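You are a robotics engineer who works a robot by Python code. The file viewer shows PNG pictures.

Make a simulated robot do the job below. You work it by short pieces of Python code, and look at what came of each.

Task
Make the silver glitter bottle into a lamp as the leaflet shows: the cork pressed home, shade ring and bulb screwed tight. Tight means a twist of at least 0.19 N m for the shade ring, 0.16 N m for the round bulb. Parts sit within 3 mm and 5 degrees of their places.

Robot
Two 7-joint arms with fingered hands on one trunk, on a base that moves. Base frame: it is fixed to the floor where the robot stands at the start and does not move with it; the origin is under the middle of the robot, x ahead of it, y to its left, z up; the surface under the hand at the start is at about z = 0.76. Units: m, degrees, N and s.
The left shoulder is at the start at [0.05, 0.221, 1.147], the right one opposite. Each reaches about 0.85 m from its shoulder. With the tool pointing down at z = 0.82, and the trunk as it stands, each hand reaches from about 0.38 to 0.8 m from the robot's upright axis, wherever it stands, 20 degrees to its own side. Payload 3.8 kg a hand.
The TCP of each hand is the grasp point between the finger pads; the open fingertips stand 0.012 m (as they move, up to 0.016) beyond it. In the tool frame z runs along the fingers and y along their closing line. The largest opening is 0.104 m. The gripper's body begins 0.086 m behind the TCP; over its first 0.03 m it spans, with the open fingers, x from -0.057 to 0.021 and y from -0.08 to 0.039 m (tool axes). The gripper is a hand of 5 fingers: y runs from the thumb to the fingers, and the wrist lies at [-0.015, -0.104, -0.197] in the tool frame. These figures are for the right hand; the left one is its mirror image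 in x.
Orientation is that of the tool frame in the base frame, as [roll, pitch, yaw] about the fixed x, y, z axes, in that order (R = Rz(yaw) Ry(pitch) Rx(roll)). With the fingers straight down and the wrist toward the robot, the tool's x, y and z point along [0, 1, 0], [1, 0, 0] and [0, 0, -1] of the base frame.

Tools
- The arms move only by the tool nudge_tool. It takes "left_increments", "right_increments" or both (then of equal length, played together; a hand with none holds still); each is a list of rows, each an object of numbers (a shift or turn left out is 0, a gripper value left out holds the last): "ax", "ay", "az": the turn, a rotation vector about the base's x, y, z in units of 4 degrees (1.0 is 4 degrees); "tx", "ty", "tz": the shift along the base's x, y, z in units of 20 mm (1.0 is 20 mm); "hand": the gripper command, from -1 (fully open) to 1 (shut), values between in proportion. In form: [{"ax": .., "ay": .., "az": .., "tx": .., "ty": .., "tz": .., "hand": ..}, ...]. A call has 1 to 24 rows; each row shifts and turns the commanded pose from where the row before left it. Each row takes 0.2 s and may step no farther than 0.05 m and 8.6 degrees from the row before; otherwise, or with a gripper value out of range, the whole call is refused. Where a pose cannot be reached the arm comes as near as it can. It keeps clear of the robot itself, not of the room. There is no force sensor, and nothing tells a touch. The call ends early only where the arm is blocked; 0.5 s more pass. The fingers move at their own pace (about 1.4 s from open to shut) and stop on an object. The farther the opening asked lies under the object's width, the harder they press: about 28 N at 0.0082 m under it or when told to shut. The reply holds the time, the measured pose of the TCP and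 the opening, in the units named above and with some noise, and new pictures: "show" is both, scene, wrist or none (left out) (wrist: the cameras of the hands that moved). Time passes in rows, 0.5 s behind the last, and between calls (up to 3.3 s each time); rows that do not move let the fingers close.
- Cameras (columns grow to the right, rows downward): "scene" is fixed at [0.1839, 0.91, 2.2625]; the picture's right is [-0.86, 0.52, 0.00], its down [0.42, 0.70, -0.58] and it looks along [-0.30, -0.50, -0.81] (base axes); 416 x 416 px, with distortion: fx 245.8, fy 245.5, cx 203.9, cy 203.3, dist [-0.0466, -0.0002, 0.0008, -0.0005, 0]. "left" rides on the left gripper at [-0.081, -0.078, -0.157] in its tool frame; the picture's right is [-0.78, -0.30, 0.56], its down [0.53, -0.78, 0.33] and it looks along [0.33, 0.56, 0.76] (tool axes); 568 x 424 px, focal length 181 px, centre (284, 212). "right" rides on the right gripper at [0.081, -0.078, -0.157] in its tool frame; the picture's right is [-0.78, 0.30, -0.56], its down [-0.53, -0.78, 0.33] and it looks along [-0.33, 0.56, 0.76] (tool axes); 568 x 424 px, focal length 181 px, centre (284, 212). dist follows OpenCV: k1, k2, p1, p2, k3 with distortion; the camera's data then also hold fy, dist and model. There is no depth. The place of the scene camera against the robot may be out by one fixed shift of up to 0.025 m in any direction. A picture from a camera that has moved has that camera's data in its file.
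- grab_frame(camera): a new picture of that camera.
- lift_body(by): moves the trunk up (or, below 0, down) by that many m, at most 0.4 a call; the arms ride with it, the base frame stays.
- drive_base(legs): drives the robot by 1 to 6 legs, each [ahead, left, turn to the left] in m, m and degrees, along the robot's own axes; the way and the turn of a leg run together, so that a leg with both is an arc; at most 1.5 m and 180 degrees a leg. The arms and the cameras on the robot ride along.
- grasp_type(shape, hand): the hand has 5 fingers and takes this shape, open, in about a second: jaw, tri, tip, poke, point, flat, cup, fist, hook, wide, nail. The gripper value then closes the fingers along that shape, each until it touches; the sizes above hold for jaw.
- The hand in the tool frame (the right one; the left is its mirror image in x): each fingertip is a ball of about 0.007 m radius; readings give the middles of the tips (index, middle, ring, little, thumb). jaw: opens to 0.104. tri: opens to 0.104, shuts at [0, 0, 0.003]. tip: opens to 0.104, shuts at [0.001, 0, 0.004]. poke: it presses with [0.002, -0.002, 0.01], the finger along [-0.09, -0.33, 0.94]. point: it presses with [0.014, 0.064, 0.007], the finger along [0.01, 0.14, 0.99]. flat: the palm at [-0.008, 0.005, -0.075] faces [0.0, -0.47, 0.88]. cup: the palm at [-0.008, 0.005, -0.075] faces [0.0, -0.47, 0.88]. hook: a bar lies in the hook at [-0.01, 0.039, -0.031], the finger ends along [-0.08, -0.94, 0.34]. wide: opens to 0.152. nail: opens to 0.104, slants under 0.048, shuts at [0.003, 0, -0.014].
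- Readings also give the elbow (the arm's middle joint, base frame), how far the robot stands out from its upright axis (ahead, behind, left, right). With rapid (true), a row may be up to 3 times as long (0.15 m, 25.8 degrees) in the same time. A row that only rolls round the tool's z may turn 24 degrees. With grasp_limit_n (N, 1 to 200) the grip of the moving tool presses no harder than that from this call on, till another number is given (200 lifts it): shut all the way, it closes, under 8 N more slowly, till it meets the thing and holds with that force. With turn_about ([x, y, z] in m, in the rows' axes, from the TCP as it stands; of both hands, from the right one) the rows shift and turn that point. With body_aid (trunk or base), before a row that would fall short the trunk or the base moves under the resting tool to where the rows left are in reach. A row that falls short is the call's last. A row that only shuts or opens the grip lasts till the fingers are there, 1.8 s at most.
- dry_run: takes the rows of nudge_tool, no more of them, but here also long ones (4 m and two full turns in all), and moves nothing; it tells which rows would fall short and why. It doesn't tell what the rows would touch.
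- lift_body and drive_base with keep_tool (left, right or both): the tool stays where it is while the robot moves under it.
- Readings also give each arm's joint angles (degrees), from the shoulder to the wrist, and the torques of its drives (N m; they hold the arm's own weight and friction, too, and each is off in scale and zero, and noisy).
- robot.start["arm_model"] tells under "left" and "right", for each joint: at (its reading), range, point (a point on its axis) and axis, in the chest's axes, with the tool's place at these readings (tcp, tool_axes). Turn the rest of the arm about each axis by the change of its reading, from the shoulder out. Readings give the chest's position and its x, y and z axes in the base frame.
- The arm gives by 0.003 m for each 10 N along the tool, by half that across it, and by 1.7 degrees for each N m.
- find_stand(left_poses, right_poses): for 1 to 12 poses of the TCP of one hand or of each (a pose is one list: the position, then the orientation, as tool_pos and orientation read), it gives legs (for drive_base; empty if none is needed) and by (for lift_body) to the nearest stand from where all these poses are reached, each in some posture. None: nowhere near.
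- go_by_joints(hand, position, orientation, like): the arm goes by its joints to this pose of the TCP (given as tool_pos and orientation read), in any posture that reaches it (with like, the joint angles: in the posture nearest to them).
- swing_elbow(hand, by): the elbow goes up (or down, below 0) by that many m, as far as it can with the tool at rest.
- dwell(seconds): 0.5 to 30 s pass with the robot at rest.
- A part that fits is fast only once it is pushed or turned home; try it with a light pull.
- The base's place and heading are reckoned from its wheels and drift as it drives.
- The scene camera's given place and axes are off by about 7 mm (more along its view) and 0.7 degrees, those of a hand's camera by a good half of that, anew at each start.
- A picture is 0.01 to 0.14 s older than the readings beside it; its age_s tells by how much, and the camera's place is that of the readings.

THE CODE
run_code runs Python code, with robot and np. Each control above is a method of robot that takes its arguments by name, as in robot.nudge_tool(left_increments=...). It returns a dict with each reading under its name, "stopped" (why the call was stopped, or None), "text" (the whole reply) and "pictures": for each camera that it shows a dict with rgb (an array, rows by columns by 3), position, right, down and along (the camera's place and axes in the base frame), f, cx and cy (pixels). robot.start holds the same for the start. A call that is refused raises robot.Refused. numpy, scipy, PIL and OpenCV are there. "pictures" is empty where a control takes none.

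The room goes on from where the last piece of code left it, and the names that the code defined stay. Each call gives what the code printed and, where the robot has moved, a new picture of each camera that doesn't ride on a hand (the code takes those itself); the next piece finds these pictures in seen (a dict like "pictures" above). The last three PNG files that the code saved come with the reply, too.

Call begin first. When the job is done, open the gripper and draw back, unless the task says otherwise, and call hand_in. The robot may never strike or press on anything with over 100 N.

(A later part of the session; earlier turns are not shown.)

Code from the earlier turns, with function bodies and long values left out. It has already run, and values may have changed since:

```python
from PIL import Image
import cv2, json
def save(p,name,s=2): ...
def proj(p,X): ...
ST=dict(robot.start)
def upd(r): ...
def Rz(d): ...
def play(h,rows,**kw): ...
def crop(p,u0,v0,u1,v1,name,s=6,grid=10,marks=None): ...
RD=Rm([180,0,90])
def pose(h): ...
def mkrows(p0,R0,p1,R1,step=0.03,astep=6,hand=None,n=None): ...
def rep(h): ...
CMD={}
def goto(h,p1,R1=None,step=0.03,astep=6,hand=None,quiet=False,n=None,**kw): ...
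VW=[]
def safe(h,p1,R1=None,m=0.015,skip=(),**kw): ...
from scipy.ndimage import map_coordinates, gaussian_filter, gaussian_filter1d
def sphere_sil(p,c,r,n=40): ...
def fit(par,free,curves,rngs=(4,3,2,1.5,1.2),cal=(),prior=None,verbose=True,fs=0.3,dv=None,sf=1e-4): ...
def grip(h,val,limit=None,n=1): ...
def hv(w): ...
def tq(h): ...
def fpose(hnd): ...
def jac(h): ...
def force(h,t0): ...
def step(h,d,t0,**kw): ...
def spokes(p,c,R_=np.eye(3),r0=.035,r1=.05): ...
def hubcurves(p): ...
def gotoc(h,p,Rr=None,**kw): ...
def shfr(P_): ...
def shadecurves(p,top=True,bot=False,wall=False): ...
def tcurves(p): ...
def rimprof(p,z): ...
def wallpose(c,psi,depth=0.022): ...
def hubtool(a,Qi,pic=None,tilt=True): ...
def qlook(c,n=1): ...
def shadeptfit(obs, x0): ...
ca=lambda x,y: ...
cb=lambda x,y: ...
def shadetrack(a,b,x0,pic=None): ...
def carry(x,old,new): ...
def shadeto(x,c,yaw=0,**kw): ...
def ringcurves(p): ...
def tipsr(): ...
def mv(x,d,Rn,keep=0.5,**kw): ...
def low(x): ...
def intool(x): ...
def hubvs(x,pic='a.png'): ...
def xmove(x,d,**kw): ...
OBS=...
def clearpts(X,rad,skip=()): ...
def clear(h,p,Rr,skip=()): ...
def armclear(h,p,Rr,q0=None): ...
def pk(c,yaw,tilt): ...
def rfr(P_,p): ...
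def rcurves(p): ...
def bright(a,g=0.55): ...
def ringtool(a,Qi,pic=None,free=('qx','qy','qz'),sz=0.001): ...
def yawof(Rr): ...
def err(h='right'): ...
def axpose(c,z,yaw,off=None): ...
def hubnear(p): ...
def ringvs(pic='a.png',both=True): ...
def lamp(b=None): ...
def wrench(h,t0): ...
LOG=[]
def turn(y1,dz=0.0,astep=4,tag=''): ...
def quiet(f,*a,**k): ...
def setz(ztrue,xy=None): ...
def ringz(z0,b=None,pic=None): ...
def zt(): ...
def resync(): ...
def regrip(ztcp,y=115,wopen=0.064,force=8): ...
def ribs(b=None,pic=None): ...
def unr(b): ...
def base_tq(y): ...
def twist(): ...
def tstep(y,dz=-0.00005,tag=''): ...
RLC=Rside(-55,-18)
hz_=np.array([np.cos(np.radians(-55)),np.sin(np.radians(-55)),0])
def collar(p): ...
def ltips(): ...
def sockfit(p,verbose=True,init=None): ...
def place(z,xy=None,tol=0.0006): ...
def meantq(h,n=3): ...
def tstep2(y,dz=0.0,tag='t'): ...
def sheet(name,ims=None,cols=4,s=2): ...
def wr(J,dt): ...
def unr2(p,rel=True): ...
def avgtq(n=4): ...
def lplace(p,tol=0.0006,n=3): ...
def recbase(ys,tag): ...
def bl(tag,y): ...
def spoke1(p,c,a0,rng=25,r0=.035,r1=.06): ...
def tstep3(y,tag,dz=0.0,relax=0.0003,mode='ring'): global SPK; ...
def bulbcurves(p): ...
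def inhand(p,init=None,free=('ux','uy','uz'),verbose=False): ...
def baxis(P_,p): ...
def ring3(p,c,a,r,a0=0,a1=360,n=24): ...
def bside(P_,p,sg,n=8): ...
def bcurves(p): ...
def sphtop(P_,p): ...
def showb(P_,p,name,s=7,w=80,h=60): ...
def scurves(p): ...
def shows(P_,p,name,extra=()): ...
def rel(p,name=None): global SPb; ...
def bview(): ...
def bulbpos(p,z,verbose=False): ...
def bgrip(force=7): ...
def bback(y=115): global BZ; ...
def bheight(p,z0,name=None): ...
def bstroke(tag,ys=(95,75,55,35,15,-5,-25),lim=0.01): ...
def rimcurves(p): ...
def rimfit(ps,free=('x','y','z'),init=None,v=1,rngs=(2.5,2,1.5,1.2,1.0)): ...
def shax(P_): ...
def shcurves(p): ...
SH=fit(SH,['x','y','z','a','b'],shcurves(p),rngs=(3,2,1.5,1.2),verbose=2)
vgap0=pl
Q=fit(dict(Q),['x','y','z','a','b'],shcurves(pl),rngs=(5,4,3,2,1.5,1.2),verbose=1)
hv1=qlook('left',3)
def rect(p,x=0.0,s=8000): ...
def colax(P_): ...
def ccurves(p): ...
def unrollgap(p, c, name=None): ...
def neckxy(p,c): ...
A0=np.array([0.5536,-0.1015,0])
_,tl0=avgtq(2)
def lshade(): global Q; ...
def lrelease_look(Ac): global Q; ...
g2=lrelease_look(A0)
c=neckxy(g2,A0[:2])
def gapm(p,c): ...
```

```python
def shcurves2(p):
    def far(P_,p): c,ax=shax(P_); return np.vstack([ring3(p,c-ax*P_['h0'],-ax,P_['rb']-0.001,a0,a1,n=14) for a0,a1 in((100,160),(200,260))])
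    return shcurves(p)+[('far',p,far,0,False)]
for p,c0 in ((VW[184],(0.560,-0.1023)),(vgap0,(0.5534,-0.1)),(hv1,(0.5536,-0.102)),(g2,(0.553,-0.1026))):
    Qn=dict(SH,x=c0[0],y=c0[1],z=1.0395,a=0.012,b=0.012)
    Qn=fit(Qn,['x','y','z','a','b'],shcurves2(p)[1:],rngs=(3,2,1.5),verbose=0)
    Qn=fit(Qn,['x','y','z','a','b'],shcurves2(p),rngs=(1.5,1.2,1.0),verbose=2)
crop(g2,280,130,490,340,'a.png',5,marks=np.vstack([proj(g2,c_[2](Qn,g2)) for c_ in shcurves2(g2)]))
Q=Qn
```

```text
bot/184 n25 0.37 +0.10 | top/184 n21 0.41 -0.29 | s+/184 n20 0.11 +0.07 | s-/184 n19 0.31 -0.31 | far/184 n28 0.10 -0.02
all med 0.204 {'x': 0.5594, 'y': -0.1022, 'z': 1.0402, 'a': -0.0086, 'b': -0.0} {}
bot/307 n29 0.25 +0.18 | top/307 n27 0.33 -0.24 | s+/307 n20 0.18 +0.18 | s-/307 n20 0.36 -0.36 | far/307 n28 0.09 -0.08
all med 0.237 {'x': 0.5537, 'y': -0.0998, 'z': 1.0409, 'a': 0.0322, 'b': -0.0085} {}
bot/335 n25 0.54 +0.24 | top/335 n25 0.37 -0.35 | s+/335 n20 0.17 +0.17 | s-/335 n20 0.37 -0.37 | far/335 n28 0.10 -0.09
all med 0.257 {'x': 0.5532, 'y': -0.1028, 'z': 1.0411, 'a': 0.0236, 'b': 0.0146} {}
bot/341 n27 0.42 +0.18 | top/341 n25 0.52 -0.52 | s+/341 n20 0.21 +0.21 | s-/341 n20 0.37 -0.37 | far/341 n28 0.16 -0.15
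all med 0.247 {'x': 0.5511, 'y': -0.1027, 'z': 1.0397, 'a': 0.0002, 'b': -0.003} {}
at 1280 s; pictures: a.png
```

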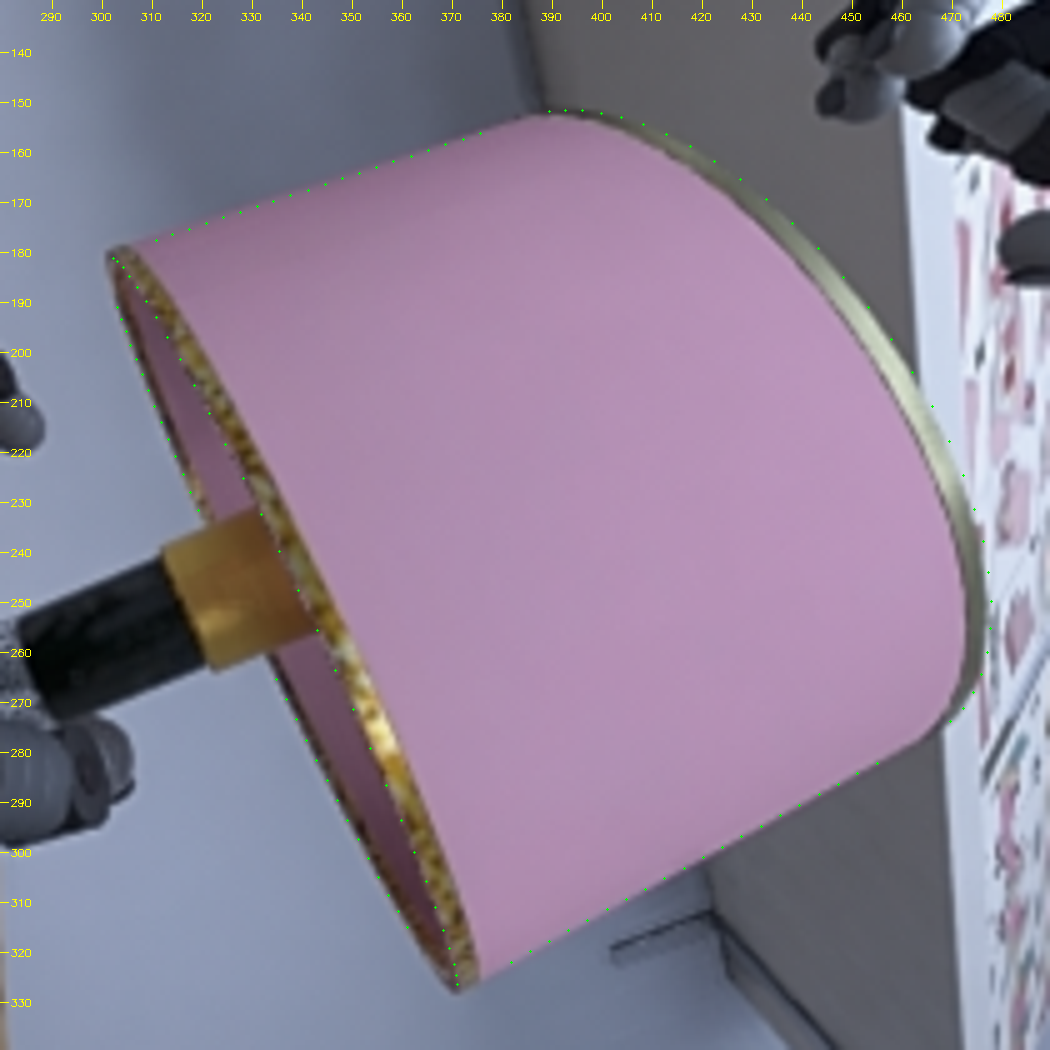

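```python
AX=np.array([0.5523,-0.1027]); A0=np.r_[AX,0]
for k in ('bottle','neck','shade'): OBS[k]=(AX[0],AX[1])+OBS[k][2:]
resync(); quiet(grip,'right',hv(0.064))
safe('right',np.array([0.552,-0.105,1.18]),Rz(40)@RD,step=0.015)
pt2=qlook('right',3); UB=fit(dict(ux=AX[0],uy=AX[1],uz=1.0925,ur=0.0233),['ux','uy'],bulbcurves(pt2),rngs=(3,2,1.5,1.2)); print('spokes',spokes(pt2,[UB['ux'],UB['uy'],1.04],r0=.04,r1=.06))
crop(pt2,150,160,350,340,'r0.png',5)
safe('right',np.array([0.46,-0.29,1.18]),Rz(40)@RD,step=0.025)
safe('right',np.array([0.46,-0.29,0.90]),Rz(45)@RD,step=0.025)
ps1=qlook('right',3); save(ps1,'r.png',2); print(ps1['position'])
def unrollbottle(p,c,r=0.034,z0=0.775,z1=0.88):
    A,Z=np.meshgrid(np.radians(np.arange(110,290,0.2)),np.arange(z1,z0,-0.00015)); X=np.stack([c[0]+r*np.cos(A),c[1]+r*np.sin(A),Z],-1)
    uv=proj(p,X.reshape(-1,3)).reshape(*A.shape,2).astype(np.float32); im=cv2.remap(bright(p,0.8)['rgb'],uv[...,0],uv[...,1],cv2.INTER_CUBIC)
    for a in range(110,290,10): cv2.line(im,((a-110)*5,0),((a-110)*5,10),(255,255,0),1); cv2.putText(im,str(a),((a-110)*5-10,22),0,.35,(255,255,0),1)
    return im
Image.fromarray(unrollbottle(ps1,AX)).save('u.png')
```

```text
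clear ('shade', 0.044)
right W pos [ 0.5513 -0.1055  1.1792] ori [-179.9    0.   129.8] w 0.0622 q [91.7, 42.6, -68.7, 91.9, 84.0, -74.3, 9.4] elb [ 0.261 -0.397  1.261] t 1281.9
all med 0.098 {'ux': 0.5515, 'uy': -0.1026} {}
spokes 7.0
clear ('shade', 0.044)
right W pos [ 0.459  -0.2898  1.1795] ori [-179.9    0.1  129.9] w 0.0623 q [84.9, 78.1, -60.6, 108.4, 100.9, -74.7, -8.4] elb [ 0.113 -0.502  1.257] t 1286.1
clear ('shade', 0.046)
right W pos [ 0.4599 -0.2881  0.8995] ori [-179.9    0.2  134.7] w 0.0623 q [59.8, 76.2, -79.0, 103.8, 92.5, -36.8, -25.0] elb [ 0.112 -0.499  1.206] t 1289.0
[ 0.3432 -0.2852  1.0649]
at 1290 s; pictures: scene, r0.png, r.png, u.png
```

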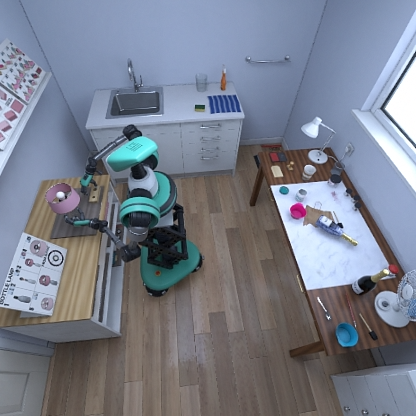

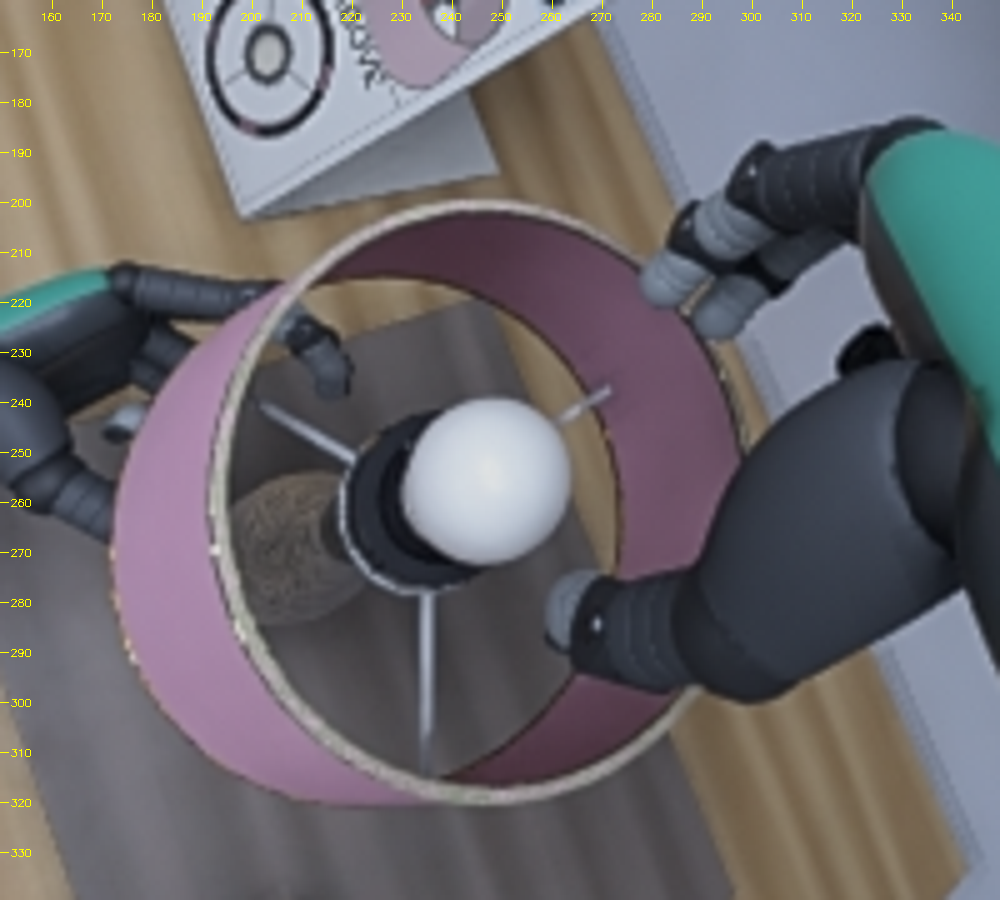

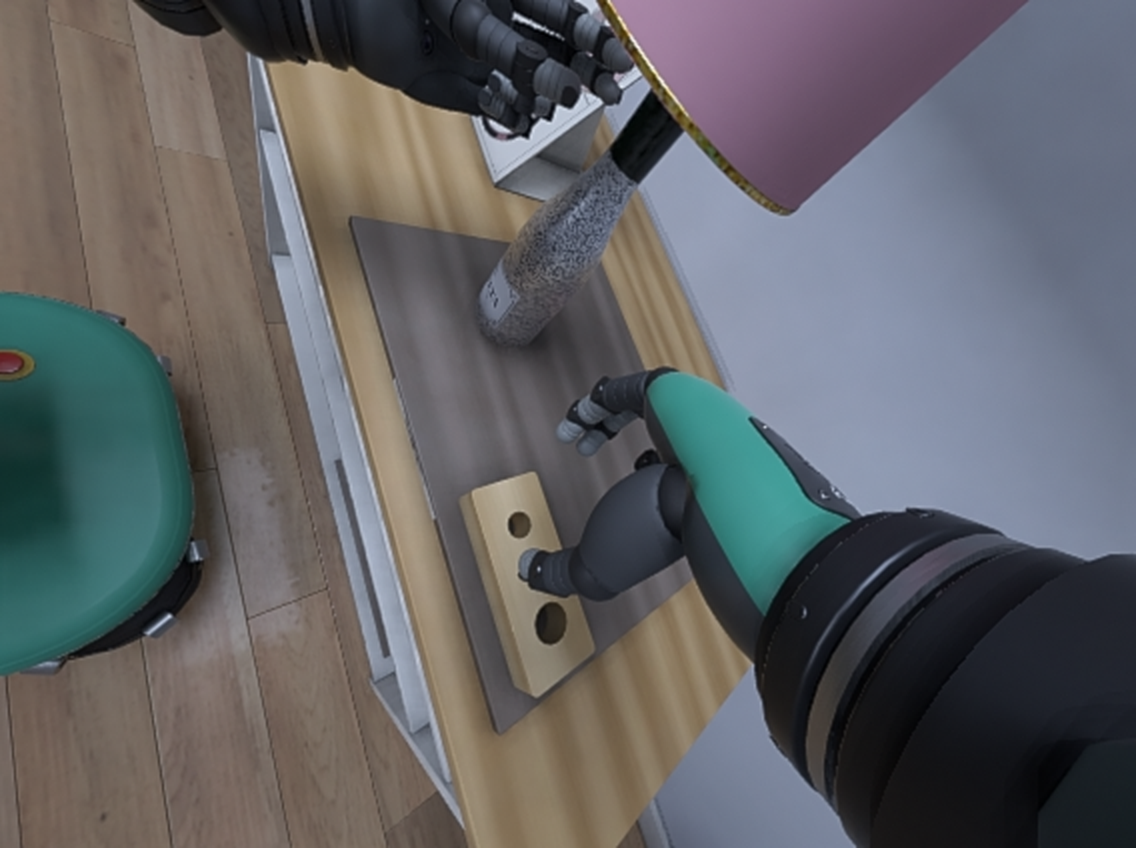

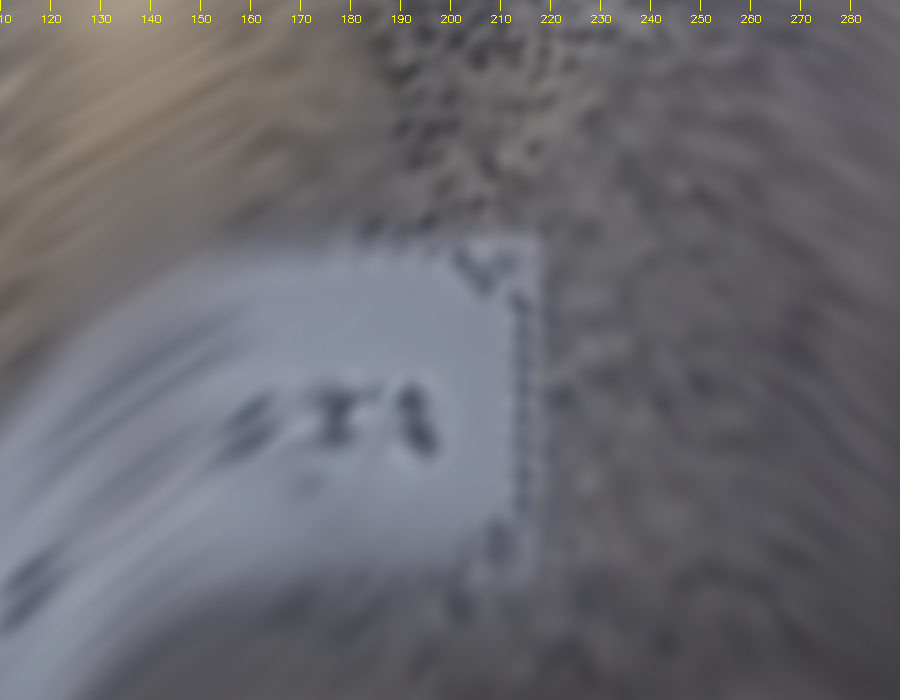

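```python
cands=[]
for v in VW:
    if v['cam'] not in('left','right'): continue
    d=v['position']-np.array([0.56,-0.104,0.82]); az=np.degrees(np.arctan2(d[1],d[0]))%360; el=np.degrees(np.arctan2(d[2],np.linalg.norm(d[:2])))
    uv=proj(v,np.array([[0.526,-0.104,0.82]]))[0]
    if 140<az<260 and el<50 and 10<uv[0]<558 and 10<uv[1]<414 and (-d)@v['along']>0: cands.append((v['id'],v['cam'],int(az),int(el),int(uv[0]),int(uv[1]),round(v['st']['time']) if 'time' in v['st'] else 0))
print(cands)
```

```text
[(0, 'right', 238, 49, 20, 133, 0), (1, 'right', 232, 17, 69, 82, 0), (2, 'right', 257, 41, 220, 121, 0), (9, 'right', 224, 37, 245, 320, 0), (11, 'left', 141, 32, 259, 222, 0), (12, 'right', 214, 45, 125, 118, 0), (13, 'left', 141, 32, 259, 222, 0), (14, 'left', 141, 32, 259, 222, 0), (15, 'left', 141, 32, 259, 222, 0), (17, 'left', 141, 33, 298, 288, 0), (19, 'left', 157, 41, 255, 284, 0), (20, 'left', 157, 41, 255, 284, 0), (21, 'left', 157, 41, 255, 284, 0), (22, 'left', 157, 41, 255, 284, 0), (24, 'left', 157, 41, 255, 284, 0), (26, 'left', 157, 41, 255, 284, 0), (29, 'left', 157, 41, 255, 284, 0), (31, 'left', 157, 40, 255, 284, 0), (32, 'left', 157, 40, 255, 284, 0), (34, 'left', 157, 40, 256, 284, 0), (36, 'left', 157, 40, 256, 284, 0), (37, 'left', 156, 41, 256, 284, 0), (38, 'left', 156, 41, 256, 284, 0), (39, 'left', 156, 40, 256, 284, 0), (42, 'left', 156, 40, 256, 285, 0), (43, 'left', 156, 41, 256, 285, 0), (44, 'left', 156, 41, 255, 285, 0), (45, 'left', 156, 41, 256, 285, 0), (46, 'left', 156, 41, 256, 285, 0), (47, 'left', 156, 41, 255, 285, 0), (49, 'left', 156, 41, 255, 285, 0), (52, 'left', 156, 41, 255, 285, 0), (55, 'left', 156, 41, 255, 285, 0), (59, 'left', 156, 41, 255, 285, 0), (64, 'left', 156, 41, 255, 285, 0), (73, 'left', 156, 41, 255, 285,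 0), (82, 'left', 156, 41, 255, 285, 0), (84, 'left', 156, 41, 255, 285, 0), (101, 'left', 156, 41, 255, 285, 0), (108, 'left', 156, 41, 255, 285, 0), (113, 'left', 156, 41, 255, 285, 0), (117, 'left', 156, 41, 255, 285, 0), (120, 'left', 156, 41, 255, 285, 0), (121, 'right', 236, 39, 126, 197, 0), (122, 'left', 156, 41, 255, 285, 0), (123, 'right', 239, 31, 122, 133, 0), (128, 'left', 156, 41, 255, 285, 0), (131, 'left', 156, 41, 255, 285, 0), (133, 'left', 156, 41, 255, 285, 0), (136, 'left', 156, 41, 255, 284, 0), (138, 'left', 156, 41, 255, 285, 0), (139, 'left', 156, 41, 255, 285, 0), (140, 'left', 156, 41, 255, 285, 0), (141, 'left', 156, 41, 255, 285, 0), (142, 'left', 156, 41, 255, 285, 0), (143, 'left', 156, 41, 254, 285, 0), (144, 'left', 156, 41, 255, 285, 0), (146, 'left', 156, 41, 255, 285, 0), (147, 'left', 156, 41, 255, 285, 0), (148, 'left', 156, 41, 255, 286, 0), (149, 'left', 156, 41, 255, 286, 0), (150, 'left', 156, 41, 255, 285, 0), (151, 'left', 156, 41, 255, 285, 0), (152, 'left', 156, 41, 255, 285, 0), (153, 'left', 156, 41, 255, 285, 0), (154, 'left', 156, 41, 255, 285, 0), (155, 'left', 156, 41, 255, 285, 0), (156, 'left', 156, 41, 255, 285, 0), (157, 'left', 156, 41, 255, 285, 0), (158, 'left', 156, 41, 256, 285, 0), (159, 'left', 156, 41, 255, 285, 0), (160, 'left', 156, 41, 255, 285, 0), (161, 'left', 156, 41, 255, 286, 0), (162, 'left', 156, 41, 255, 286, 0), (163, 'left', 156, 41, 255, 286, 0), (165, 'left', 156, 41, 255, 285, 0), (167, 'left', 156, 41, 255, 285, 0), (168, 'left', 156, 41, 256, 285, 0), (169, 'left', 156, 41, 256, 285, 0), (170, 'left', 156, 41, 255, 285, 0), (171, 'left', 156, 41, 255, 285, 0), (172, 'left', 156, 41, 255, 285, 0), (173, 'left', 156, 41, 255, 285, 0), (174, 'left', 156, 41, 256, 285, 0), (175, 'left', 156, 41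, 255, 285, 0), (176, 'left', 156, 41, 256, 285, 0), (177, 'left', 156, 41, 255, 286, 0), (178, 'left', 156, 41, 255, 286, 0), (179, 'left', 156, 41, 255, 286, 0), (180, 'left', 156, 41, 255, 286, 0), (182, 'left', 146, 32, 301, 286, 0), (183, 'left', 144, 38, 174, 328, 0), (184, 'left', 144, 38, 174, 328, 0), (186, 'left', 147, 45, 129, 339, 0), (188, 'left', 147, 48, 111, 344, 0), (190, 'left', 148, 48, 108, 345, 0), (195, 'left', 147, 48, 108, 345, 0), (219, 'left', 147, 48, 113, 343, 0), (221, 'right', 230, 42, 145, 101, 0), (223, 'right', 230, 37, 144, 71, 0), (224, 'left', 147, 48, 114, 343, 0), (225, 'right', 230, 31, 143, 37, 0), (226, 'right', 230, 31, 142, 37, 0), (227, 'right', 230, 32, 142, 43, 0), (228, 'right', 230, 41, 145, 94, 0), (229, 'left', 147, 48, 114, 343, 0), (231, 'left', 147, 48, 113, 343, 0), (233, 'left', 147, 48, 114, 344, 0), (306, 'left', 148, 48, 115, 341, 0), (307, 'left', 144, 37, 183, 324, 0), (331, 'left', 148, 47, 117, 340, 0), (333, 'left', 144, 36, 183, 322, 0), (335, 'left', 144, 37, 182, 323, 0), (337, 'left', 148, 48, 114, 339, 0), (338, 'left', 148, 47, 113, 342, 0), (339, 'left', 148, 47, 113, 340, 0), (340, 'left', 148, 47, 114, 339, 0), (341, 'left', 144, 37, 182, 324, 0), (343, 'right', 219, 40, 250, 146, 0)]
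at 1290 s; pictures: none, as the robot has not moved
```

```python
ims=[unrollbottle(VW[9],(0.5611,-0.1052),z0=.785,z1=.85),unrollbottle(VW[17],(0.5611,-0.1052),z0=.785,z1=.85),unrollbottle(VW[221],(0.555,-0.099),z0=.785,z1=.85),unrollbottle(ps1,AX,z0=.785,z1=.85)]
sheet('u.png',ims,cols=2,s=0.7)
```

```text
at 1290 s; pictures: u.png
```

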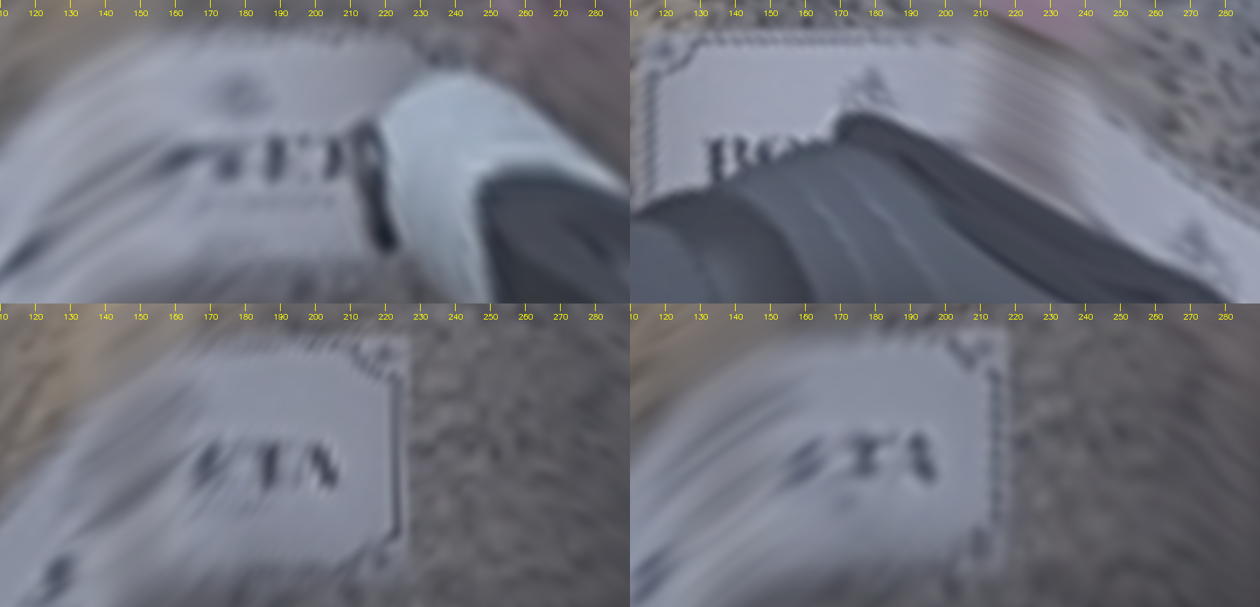

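```python
A0=np.array([0.5520,-0.1027,0]); AX=A0[:2].copy()
pn=A0+[0,0,0.979]-0.004*hz_+0.001*RLC[:,1]
# dry run of the orbit
def orbit_rows(p0,R0,deg,c,n):
    rows=[]; pp,RR=p0,R0
    for i in range(1,n+1):
        Rd=Rz(deg*i/n); pn_=c+Rd@(p0-c); Rn=Rd@R0; rows+=mkrows(pp,RR,pn_,Rn,n=1); pp,RR=pn_,Rn
    return rows,pp,RR
rows=mkrows(CMD['left'][0],RLC,pn,RLC,0.02,6)+orbit_rows(pn,RLC,25,np.r_[AX,0.979],10)[0]
print(robot.dry_run(left_increments=rows)['text'].split('\n')[0])
goto('left',A0-0.02*hz_+[0,0,0.979],RLC,step=0.006,quiet=True)
lplace(pn); ltips()
p=qlook('left',2); save(p,'l.png',2); print(neckxy(p,AX))
ps2=qlook('right',2); crop(ps2,200,0,400,190,'r.png',5)
```

```text
every row is in reach
left at [ 0.5501 -0.0982  0.9789] aim [ 0.5505 -0.0988  0.979 ]
  z 0.9882 r 0.0376 az 41.8;  z 0.9706 r 0.0378 az 32.3;  z 0.9799 r 0.0375 az -148.1; w 0.0609
[ 0.5526 -0.102 ]
at 1297 s; pictures: scene, l.png, r.png
```

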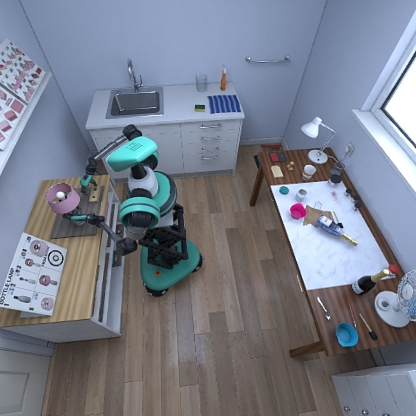

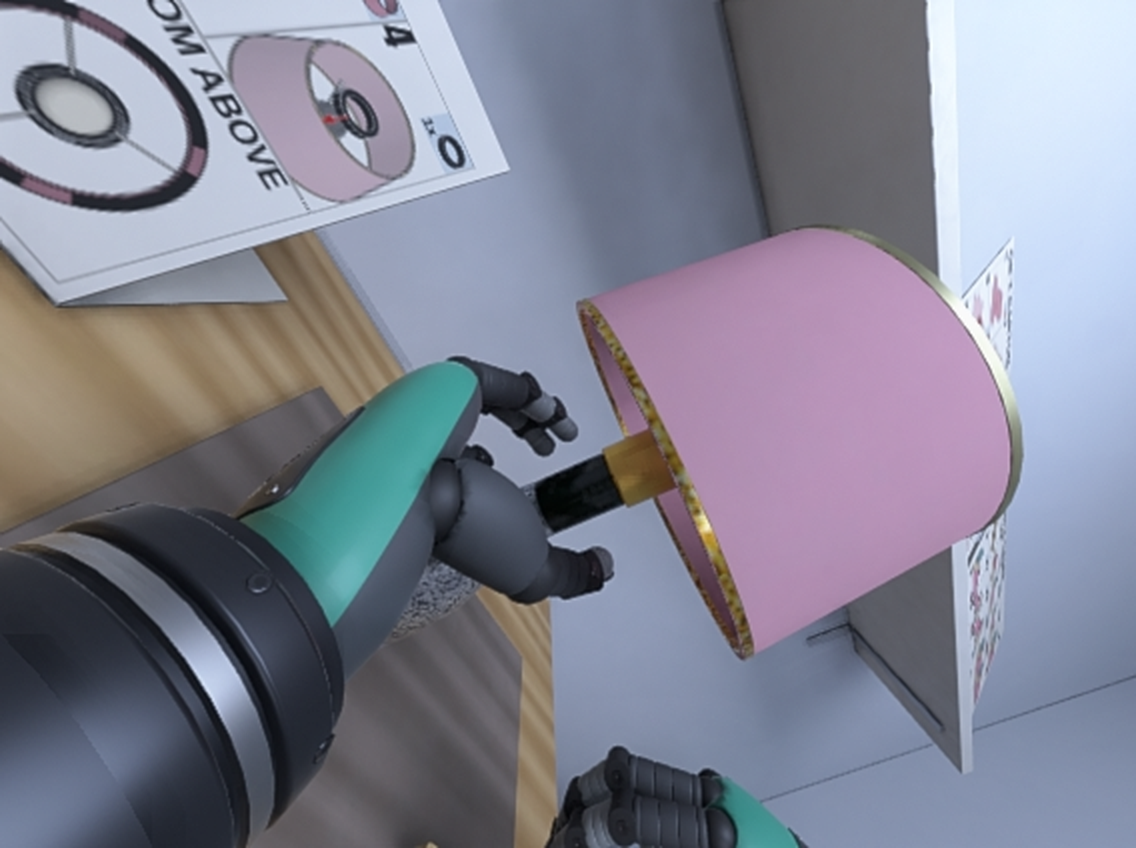

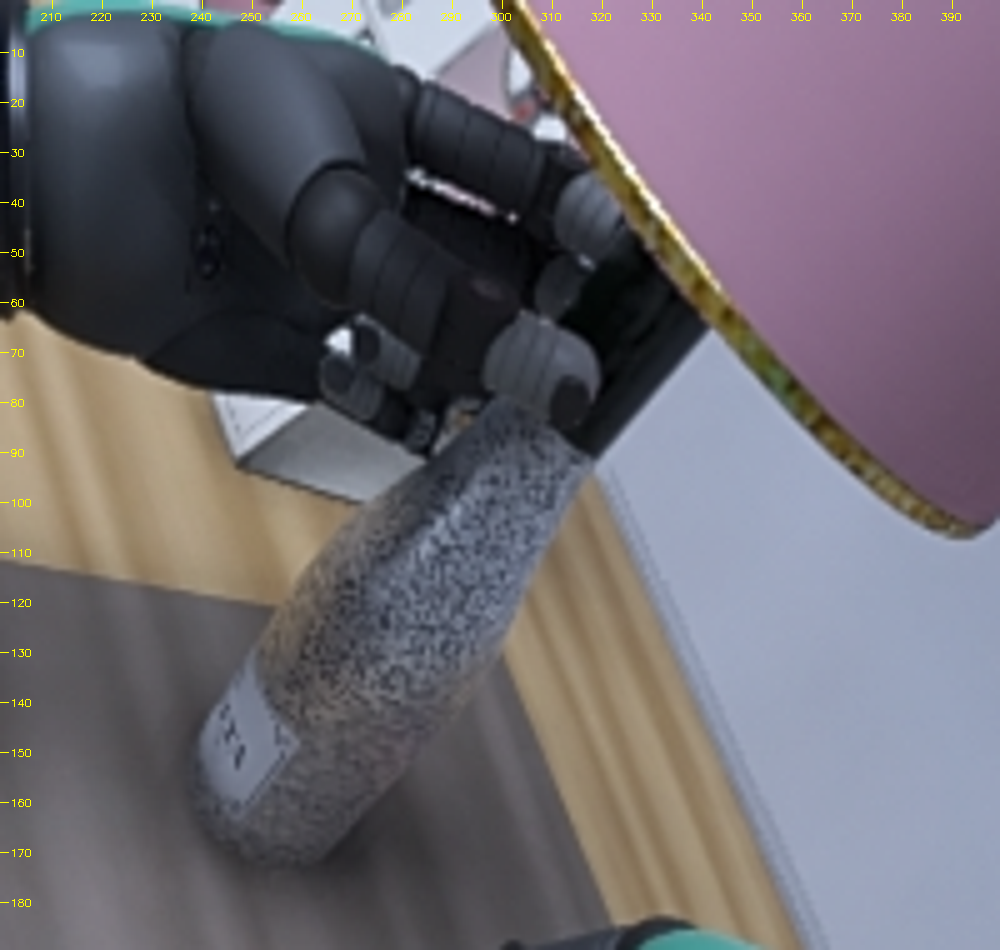

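```python
lplace(pn+[0,0,0.003]-0.0005*hz_); _,tl0=avgtq(2)
for f in (4,10):
    quiet(grip,'left',1,limit=f,n=3); print(f,end=''); ltips(); print(force('left',tl0).round(1))
def lorbit(deg,n):
    p0,R0=CMD['left']; e=fpose('left')[0]-p0
    rows,pp,RR=orbit_rows(p0,R0,deg,np.r_[AX,p0[2]]-e*[1,1,0],n); r=play('left',rows); CMD['left']=(pp,RR)
    if r['stopped']: CMD['left']=pose('left'); raise RuntimeError(r['text'])
    ltips(); print(force('left',tl0).round(1))
lorbit(12,8)
p=qlook('right',2); pl=qlook('left',2); print(neckxy(pl,AX))
Qn=fit(Q,['x','y','z','a','b'],shcurves2(pl)[1:],rngs=(3,2,1.5),verbose=1)
sheet('u.png',[unrollbottle(ps2,AX,z0=.785,z1=.85),unrollbottle(p,AX,z0=.785,z1=.85)],cols=1,s=1.0); save(pl,'l.png',2)
```

```text
left at [ 0.5499 -0.0996  0.982 ] aim [ 0.5502 -0.0984  0.982 ]
4  z 0.9922 r 0.0184 az 40.7;  z 0.9748 r 0.0188 az 28.3;  z 0.9830 r 0.0227 az -145.3; w 0.0209
[ 0.1 -0.9  0.5]
10  z 0.9918 r 0.0172 az 41.0;  z 0.9744 r 0.0179 az 25.0;  z 0.9825 r 0.0216 az -146.8; w 0.0215
[-1.3 -0.   0.7]
  z 0.9921 r 0.0176 az 55.1;  z 0.9747 r 0.0182 az 39.2;  z 0.9839 r 0.0215 az -136.6; w 0.0216
[-2.1 -0.6  0.6]
[ 0.5521 -0.1032]
all med 0.258 {'x': 0.5501, 'y': -0.1036, 'z': 1.0404, 'a': -0.002, 'b': -0.0064} {}
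at 1306 s; pictures: scene, u.png, l.png
```

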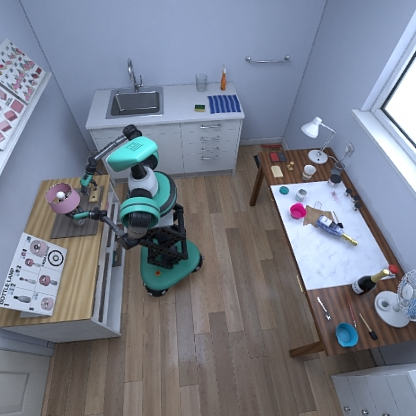

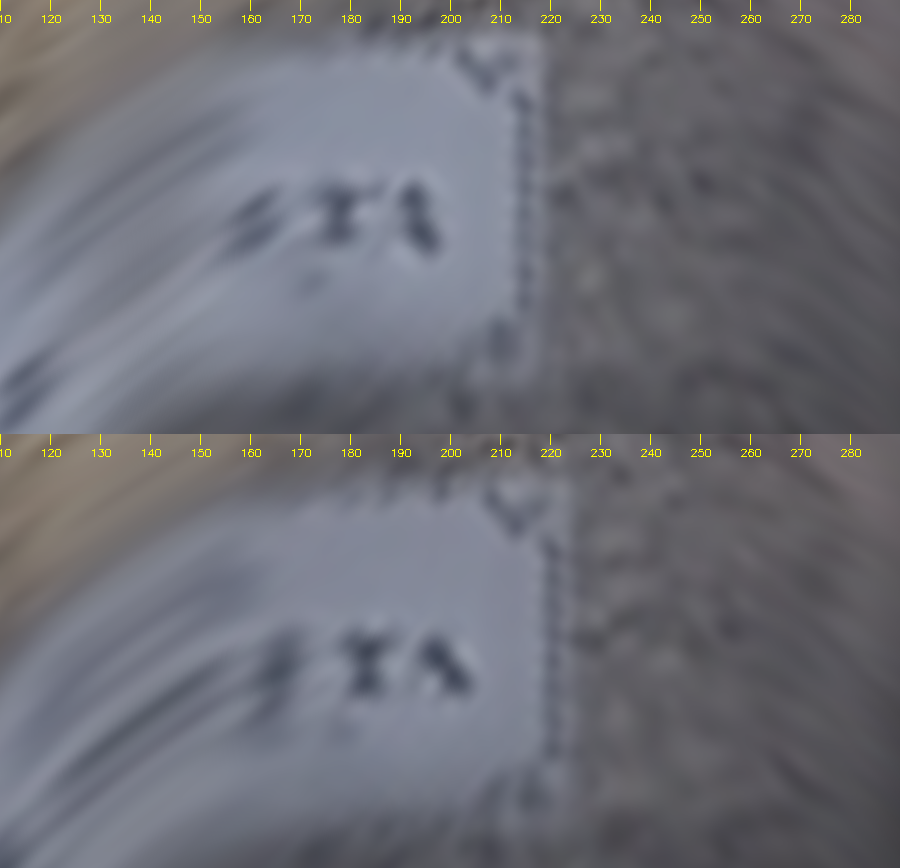

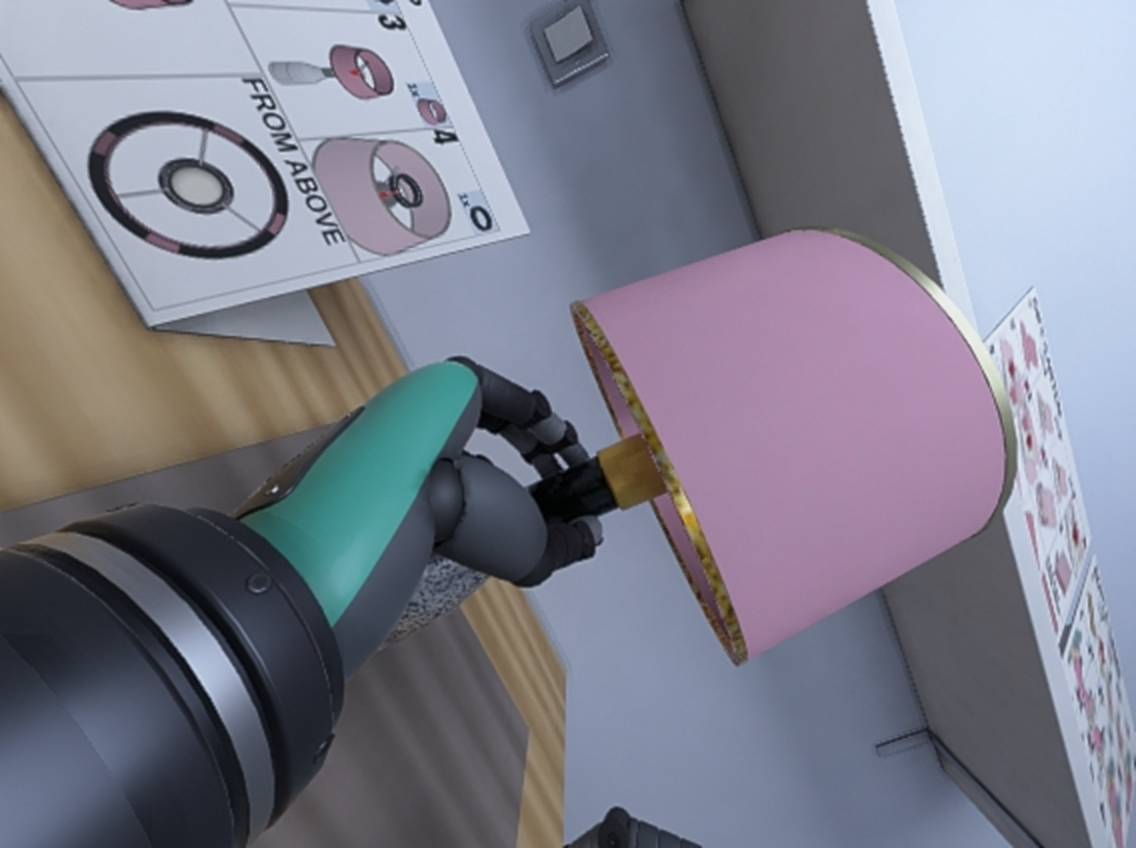

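```python
p0,R0=CMD['left']; rows,_,_=orbit_rows(p0,R0,14,np.r_[AX,p0[2]],8); tx=robot.dry_run(left_increments=rows)['text']; print(tx.split('\n')[0])
if tx.startswith('every row'):
    lorbit(14,8); rep('left')
    p=qlook('right',2); pl=qlook('left',2); print(neckxy(pl,AX))
    Qn=fit(Q,['x','y','z','a','b'],shcurves2(pl)[1:],rngs=(3,2,1.5),verbose=1)
    sheet('u.png',[unrollbottle(p,AX,z0=.785,z1=.85)],cols=1,s=1.0); save(pl,'l.png',2)
```

```text
every row is in reach
  z 0.9918 r 0.0175 az 68.6;  z 0.9744 r 0.0181 az 52.6;  z 0.9832 r 0.0208 az -124.0; w 0.0213
[-0.2 -1.8  0.3]
left W pos [ 0.5485 -0.0999  0.9812] ori [ -0.4  71.9 -29.7] w 0.0213 q [29.1, -7.1, -64.6, 58.8, 91.5, 71.4, 29.6] elb [0.161 0.16  1.002] t 1308.0
[ 0.5521 -0.1031]
all med 0.237 {'x': 0.5503, 'y': -0.1037, 'z': 1.0397, 'a': 0.0011, 'b': -0.0127} {}
at 1310 s; pictures: scene, u.png, l.png
```

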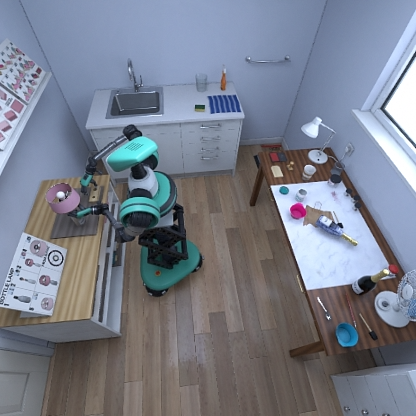

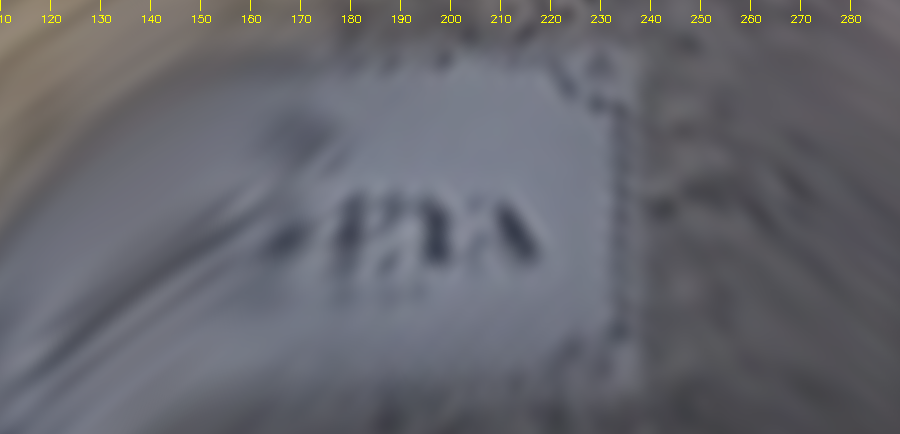

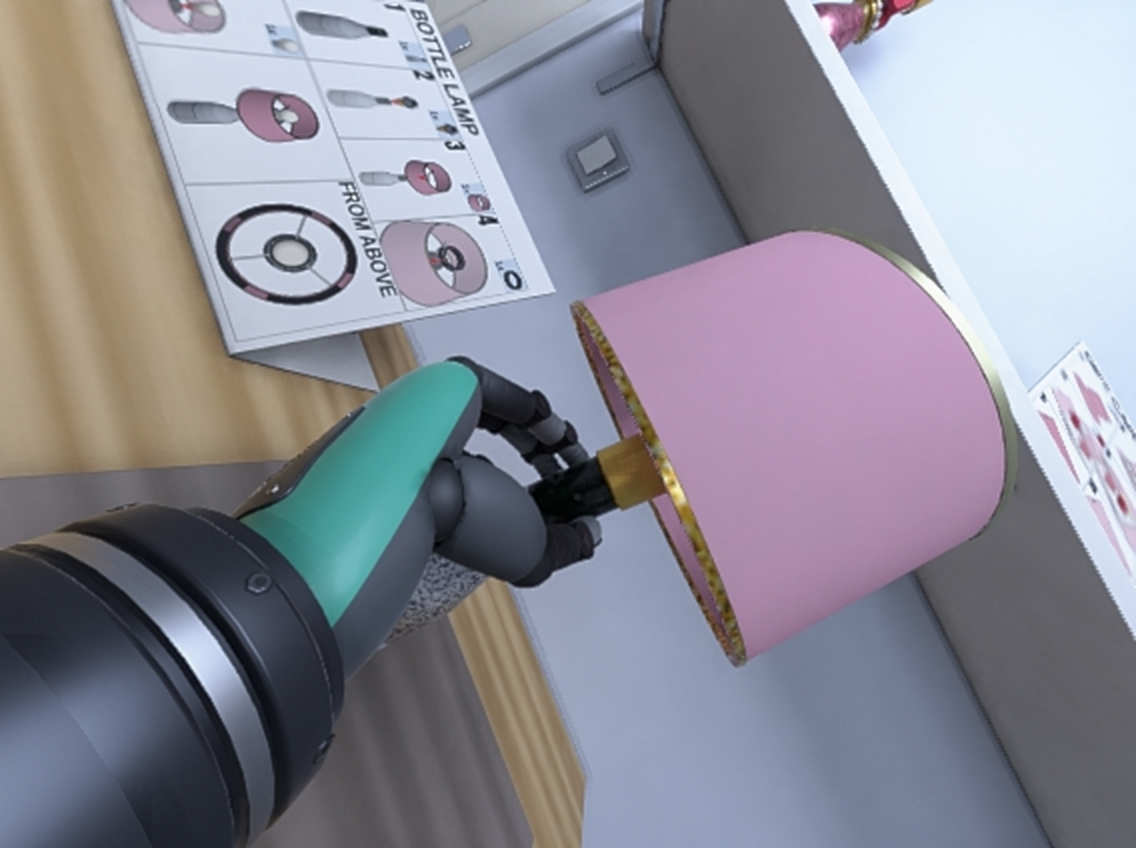

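```python
quiet(grip,'left',1,limit=4,n=2); quiet(grip,'left',hv(0.05)); upd(robot.dwell(seconds=1.0))
pl=qlook('left',2); c1=neckxy(pl,AX); lorbit(-26,8); pl2=qlook('left',2)
NP=fit(dict(nx=AX[0],ny=AX[1]),['nx','ny'],ccurves(pl)[2:]+ccurves(pl2)[2:],rngs=(3,2,1.5,1.2),verbose=2)
AX=np.array([NP['nx'],NP['ny']])*0.5+0.5*np.array([0.5515,-0.103]); A0=np.r_[AX,0]
lplace(A0+[0,0,0.982]-0.0045*hz_+0.0015*RLC[:,1]); _,tl0=avgtq(2)
for f in (4,12):
    quiet(grip,'left',1,limit=f,n=3); print(f,end=''); ltips(); print(force('left',tl0).round(1))
lorbit(13,8)
p=qlook('right',2); sheet('u.png',[unrollbottle(p,AX,z0=.785,z1=.85)],cols=1,s=1.0)
```

```text
z 0.9914 r 0.0333 az 37.4;  z 0.9743 r 0.0340 az 30.7;  z 0.9827 r 0.0310 az -146.9; w 0.0487
[ 2.3 -0.9  0.5]
n+/350 n10 0.16 -0.16 | n-/350 n12 0.06 +0.05 | n+/351 n10 0.10 -0.10 | n-/351 n12 0.28 +0.28
all med 0.135 {'nx': 0.5495, 'ny': -0.1024} {}
left at [ 0.5484 -0.099   0.9819] aim [ 0.5491 -0.0981  0.982 ]
4  z 0.9922 r 0.0170 az 42.4;  z 0.9755 r 0.0187 az 26.1;  z 0.9830 r 0.0236 az -148.3; w 0.0241
[-0.2 -0.8  0.1]
12  z 0.9923 r 0.0170 az 42.5;  z 0.9749 r 0.0184 az 29.3;  z 0.9831 r 0.0223 az -148.0; w 0.0221
[-1.8 -0.1 -0.1]
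  z 0.9920 r 0.0178 az 55.2;  z 0.9749 r 0.0185 az 38.9;  z 0.9826 r 0.0205 az -138.6; w 0.023
[-1.7 -0.7 -1.3]
at 1326 s; pictures: scene, u.png
```

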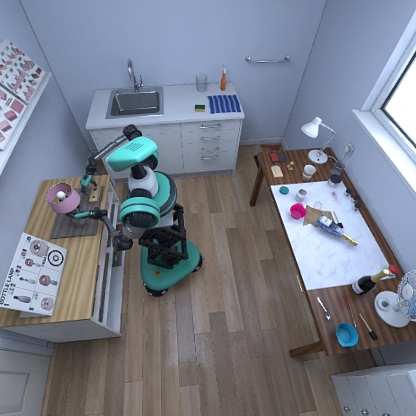

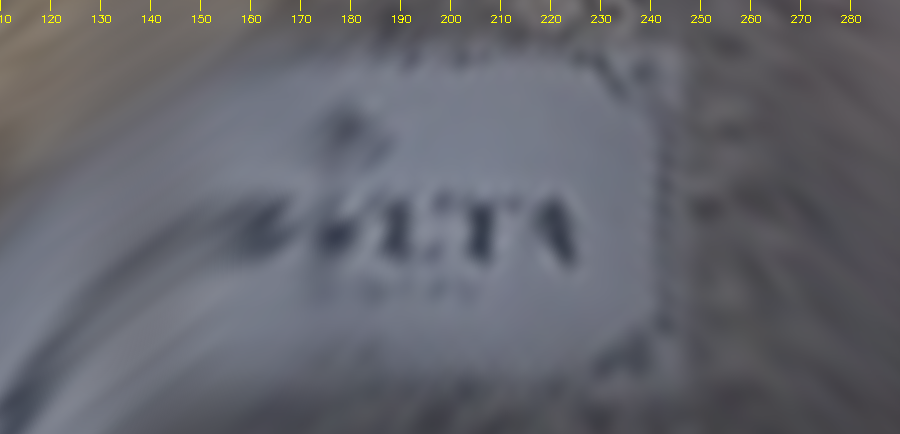

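```python
resync()
safe('right',np.array([0.46,-0.29,1.18]),Rz(45)@RD,step=0.025)
safe('right',np.array([AX[0],AX[1],1.175]),Rz(60)@RD,step=0.02)
pa=qlook('right',3); resync(); quiet(turn,115,astep=6); LOG.pop(); pb=qlook('right',3)
UB=fit(dict(ux=AX[0],uy=AX[1],uz=1.0925,ur=0.0233),['ux','uy','uz'],bulbcurves(pa)+bulbcurves(pb),rngs=(4,3,2,1.5,1.2),verbose=2)
UB=fit(dict(UB,uz=1.0925),['ux','uy'],bulbcurves(pa)+bulbcurves(pb),rngs=(2,1.5,1.2),verbose=2)
AX=np.array([UB['ux'],UB['uy']]); print('spokes',[spokes(p,np.r_[AX,1.04],r0=.04,r1=.06) for p in(pa,pb)])
crop(pb,150,160,350,340,'r0.png',5,marks=proj(pb,sphere_sil(pb,np.r_[AX,1.0925],.0233))); ltips()
```

```text
clear ('shade', 0.045)
right W pos [ 0.4585 -0.2911  1.1801] ori [-180.     0.3  134.7] w 0.0623 q [82.2, 77.2, -58.0, 106.5, 103.1, -75.8, -14.3] elb [ 0.118 -0.498  1.254] t 1328.5
clear ('shade', 0.039)
right W pos [ 0.5518 -0.1028  1.1762] ori [-180.    0.  150.] w 0.0623 q [90.4, 40.3, -66.9, 84.0, 96.3, -75.7, -16.5] elb [ 0.266 -0.391  1.256] t 1331.3
sph/353 n40 0.20 -0.13 | sph/354 n36 0.17 -0.10
all med 0.184 {'ux': 0.5492, 'uy': -0.1034, 'uz': 1.0931} {}
sph/353 n40 0.24 -0.18 | sph/354 n36 0.21 -0.15
all med 0.222 {'ux': 0.5493, 'uy': -0.1033} {}
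spokes [np.float64(36.0), np.float64(36.0)]
  z 0.9914 r 0.0181 az 53.7;  z 0.9739 r 0.0172 az 37.8;  z 0.9832 r 0.0219 az -134.8; w 0.0221
at 1337 s; pictures: scene, r0.png
```

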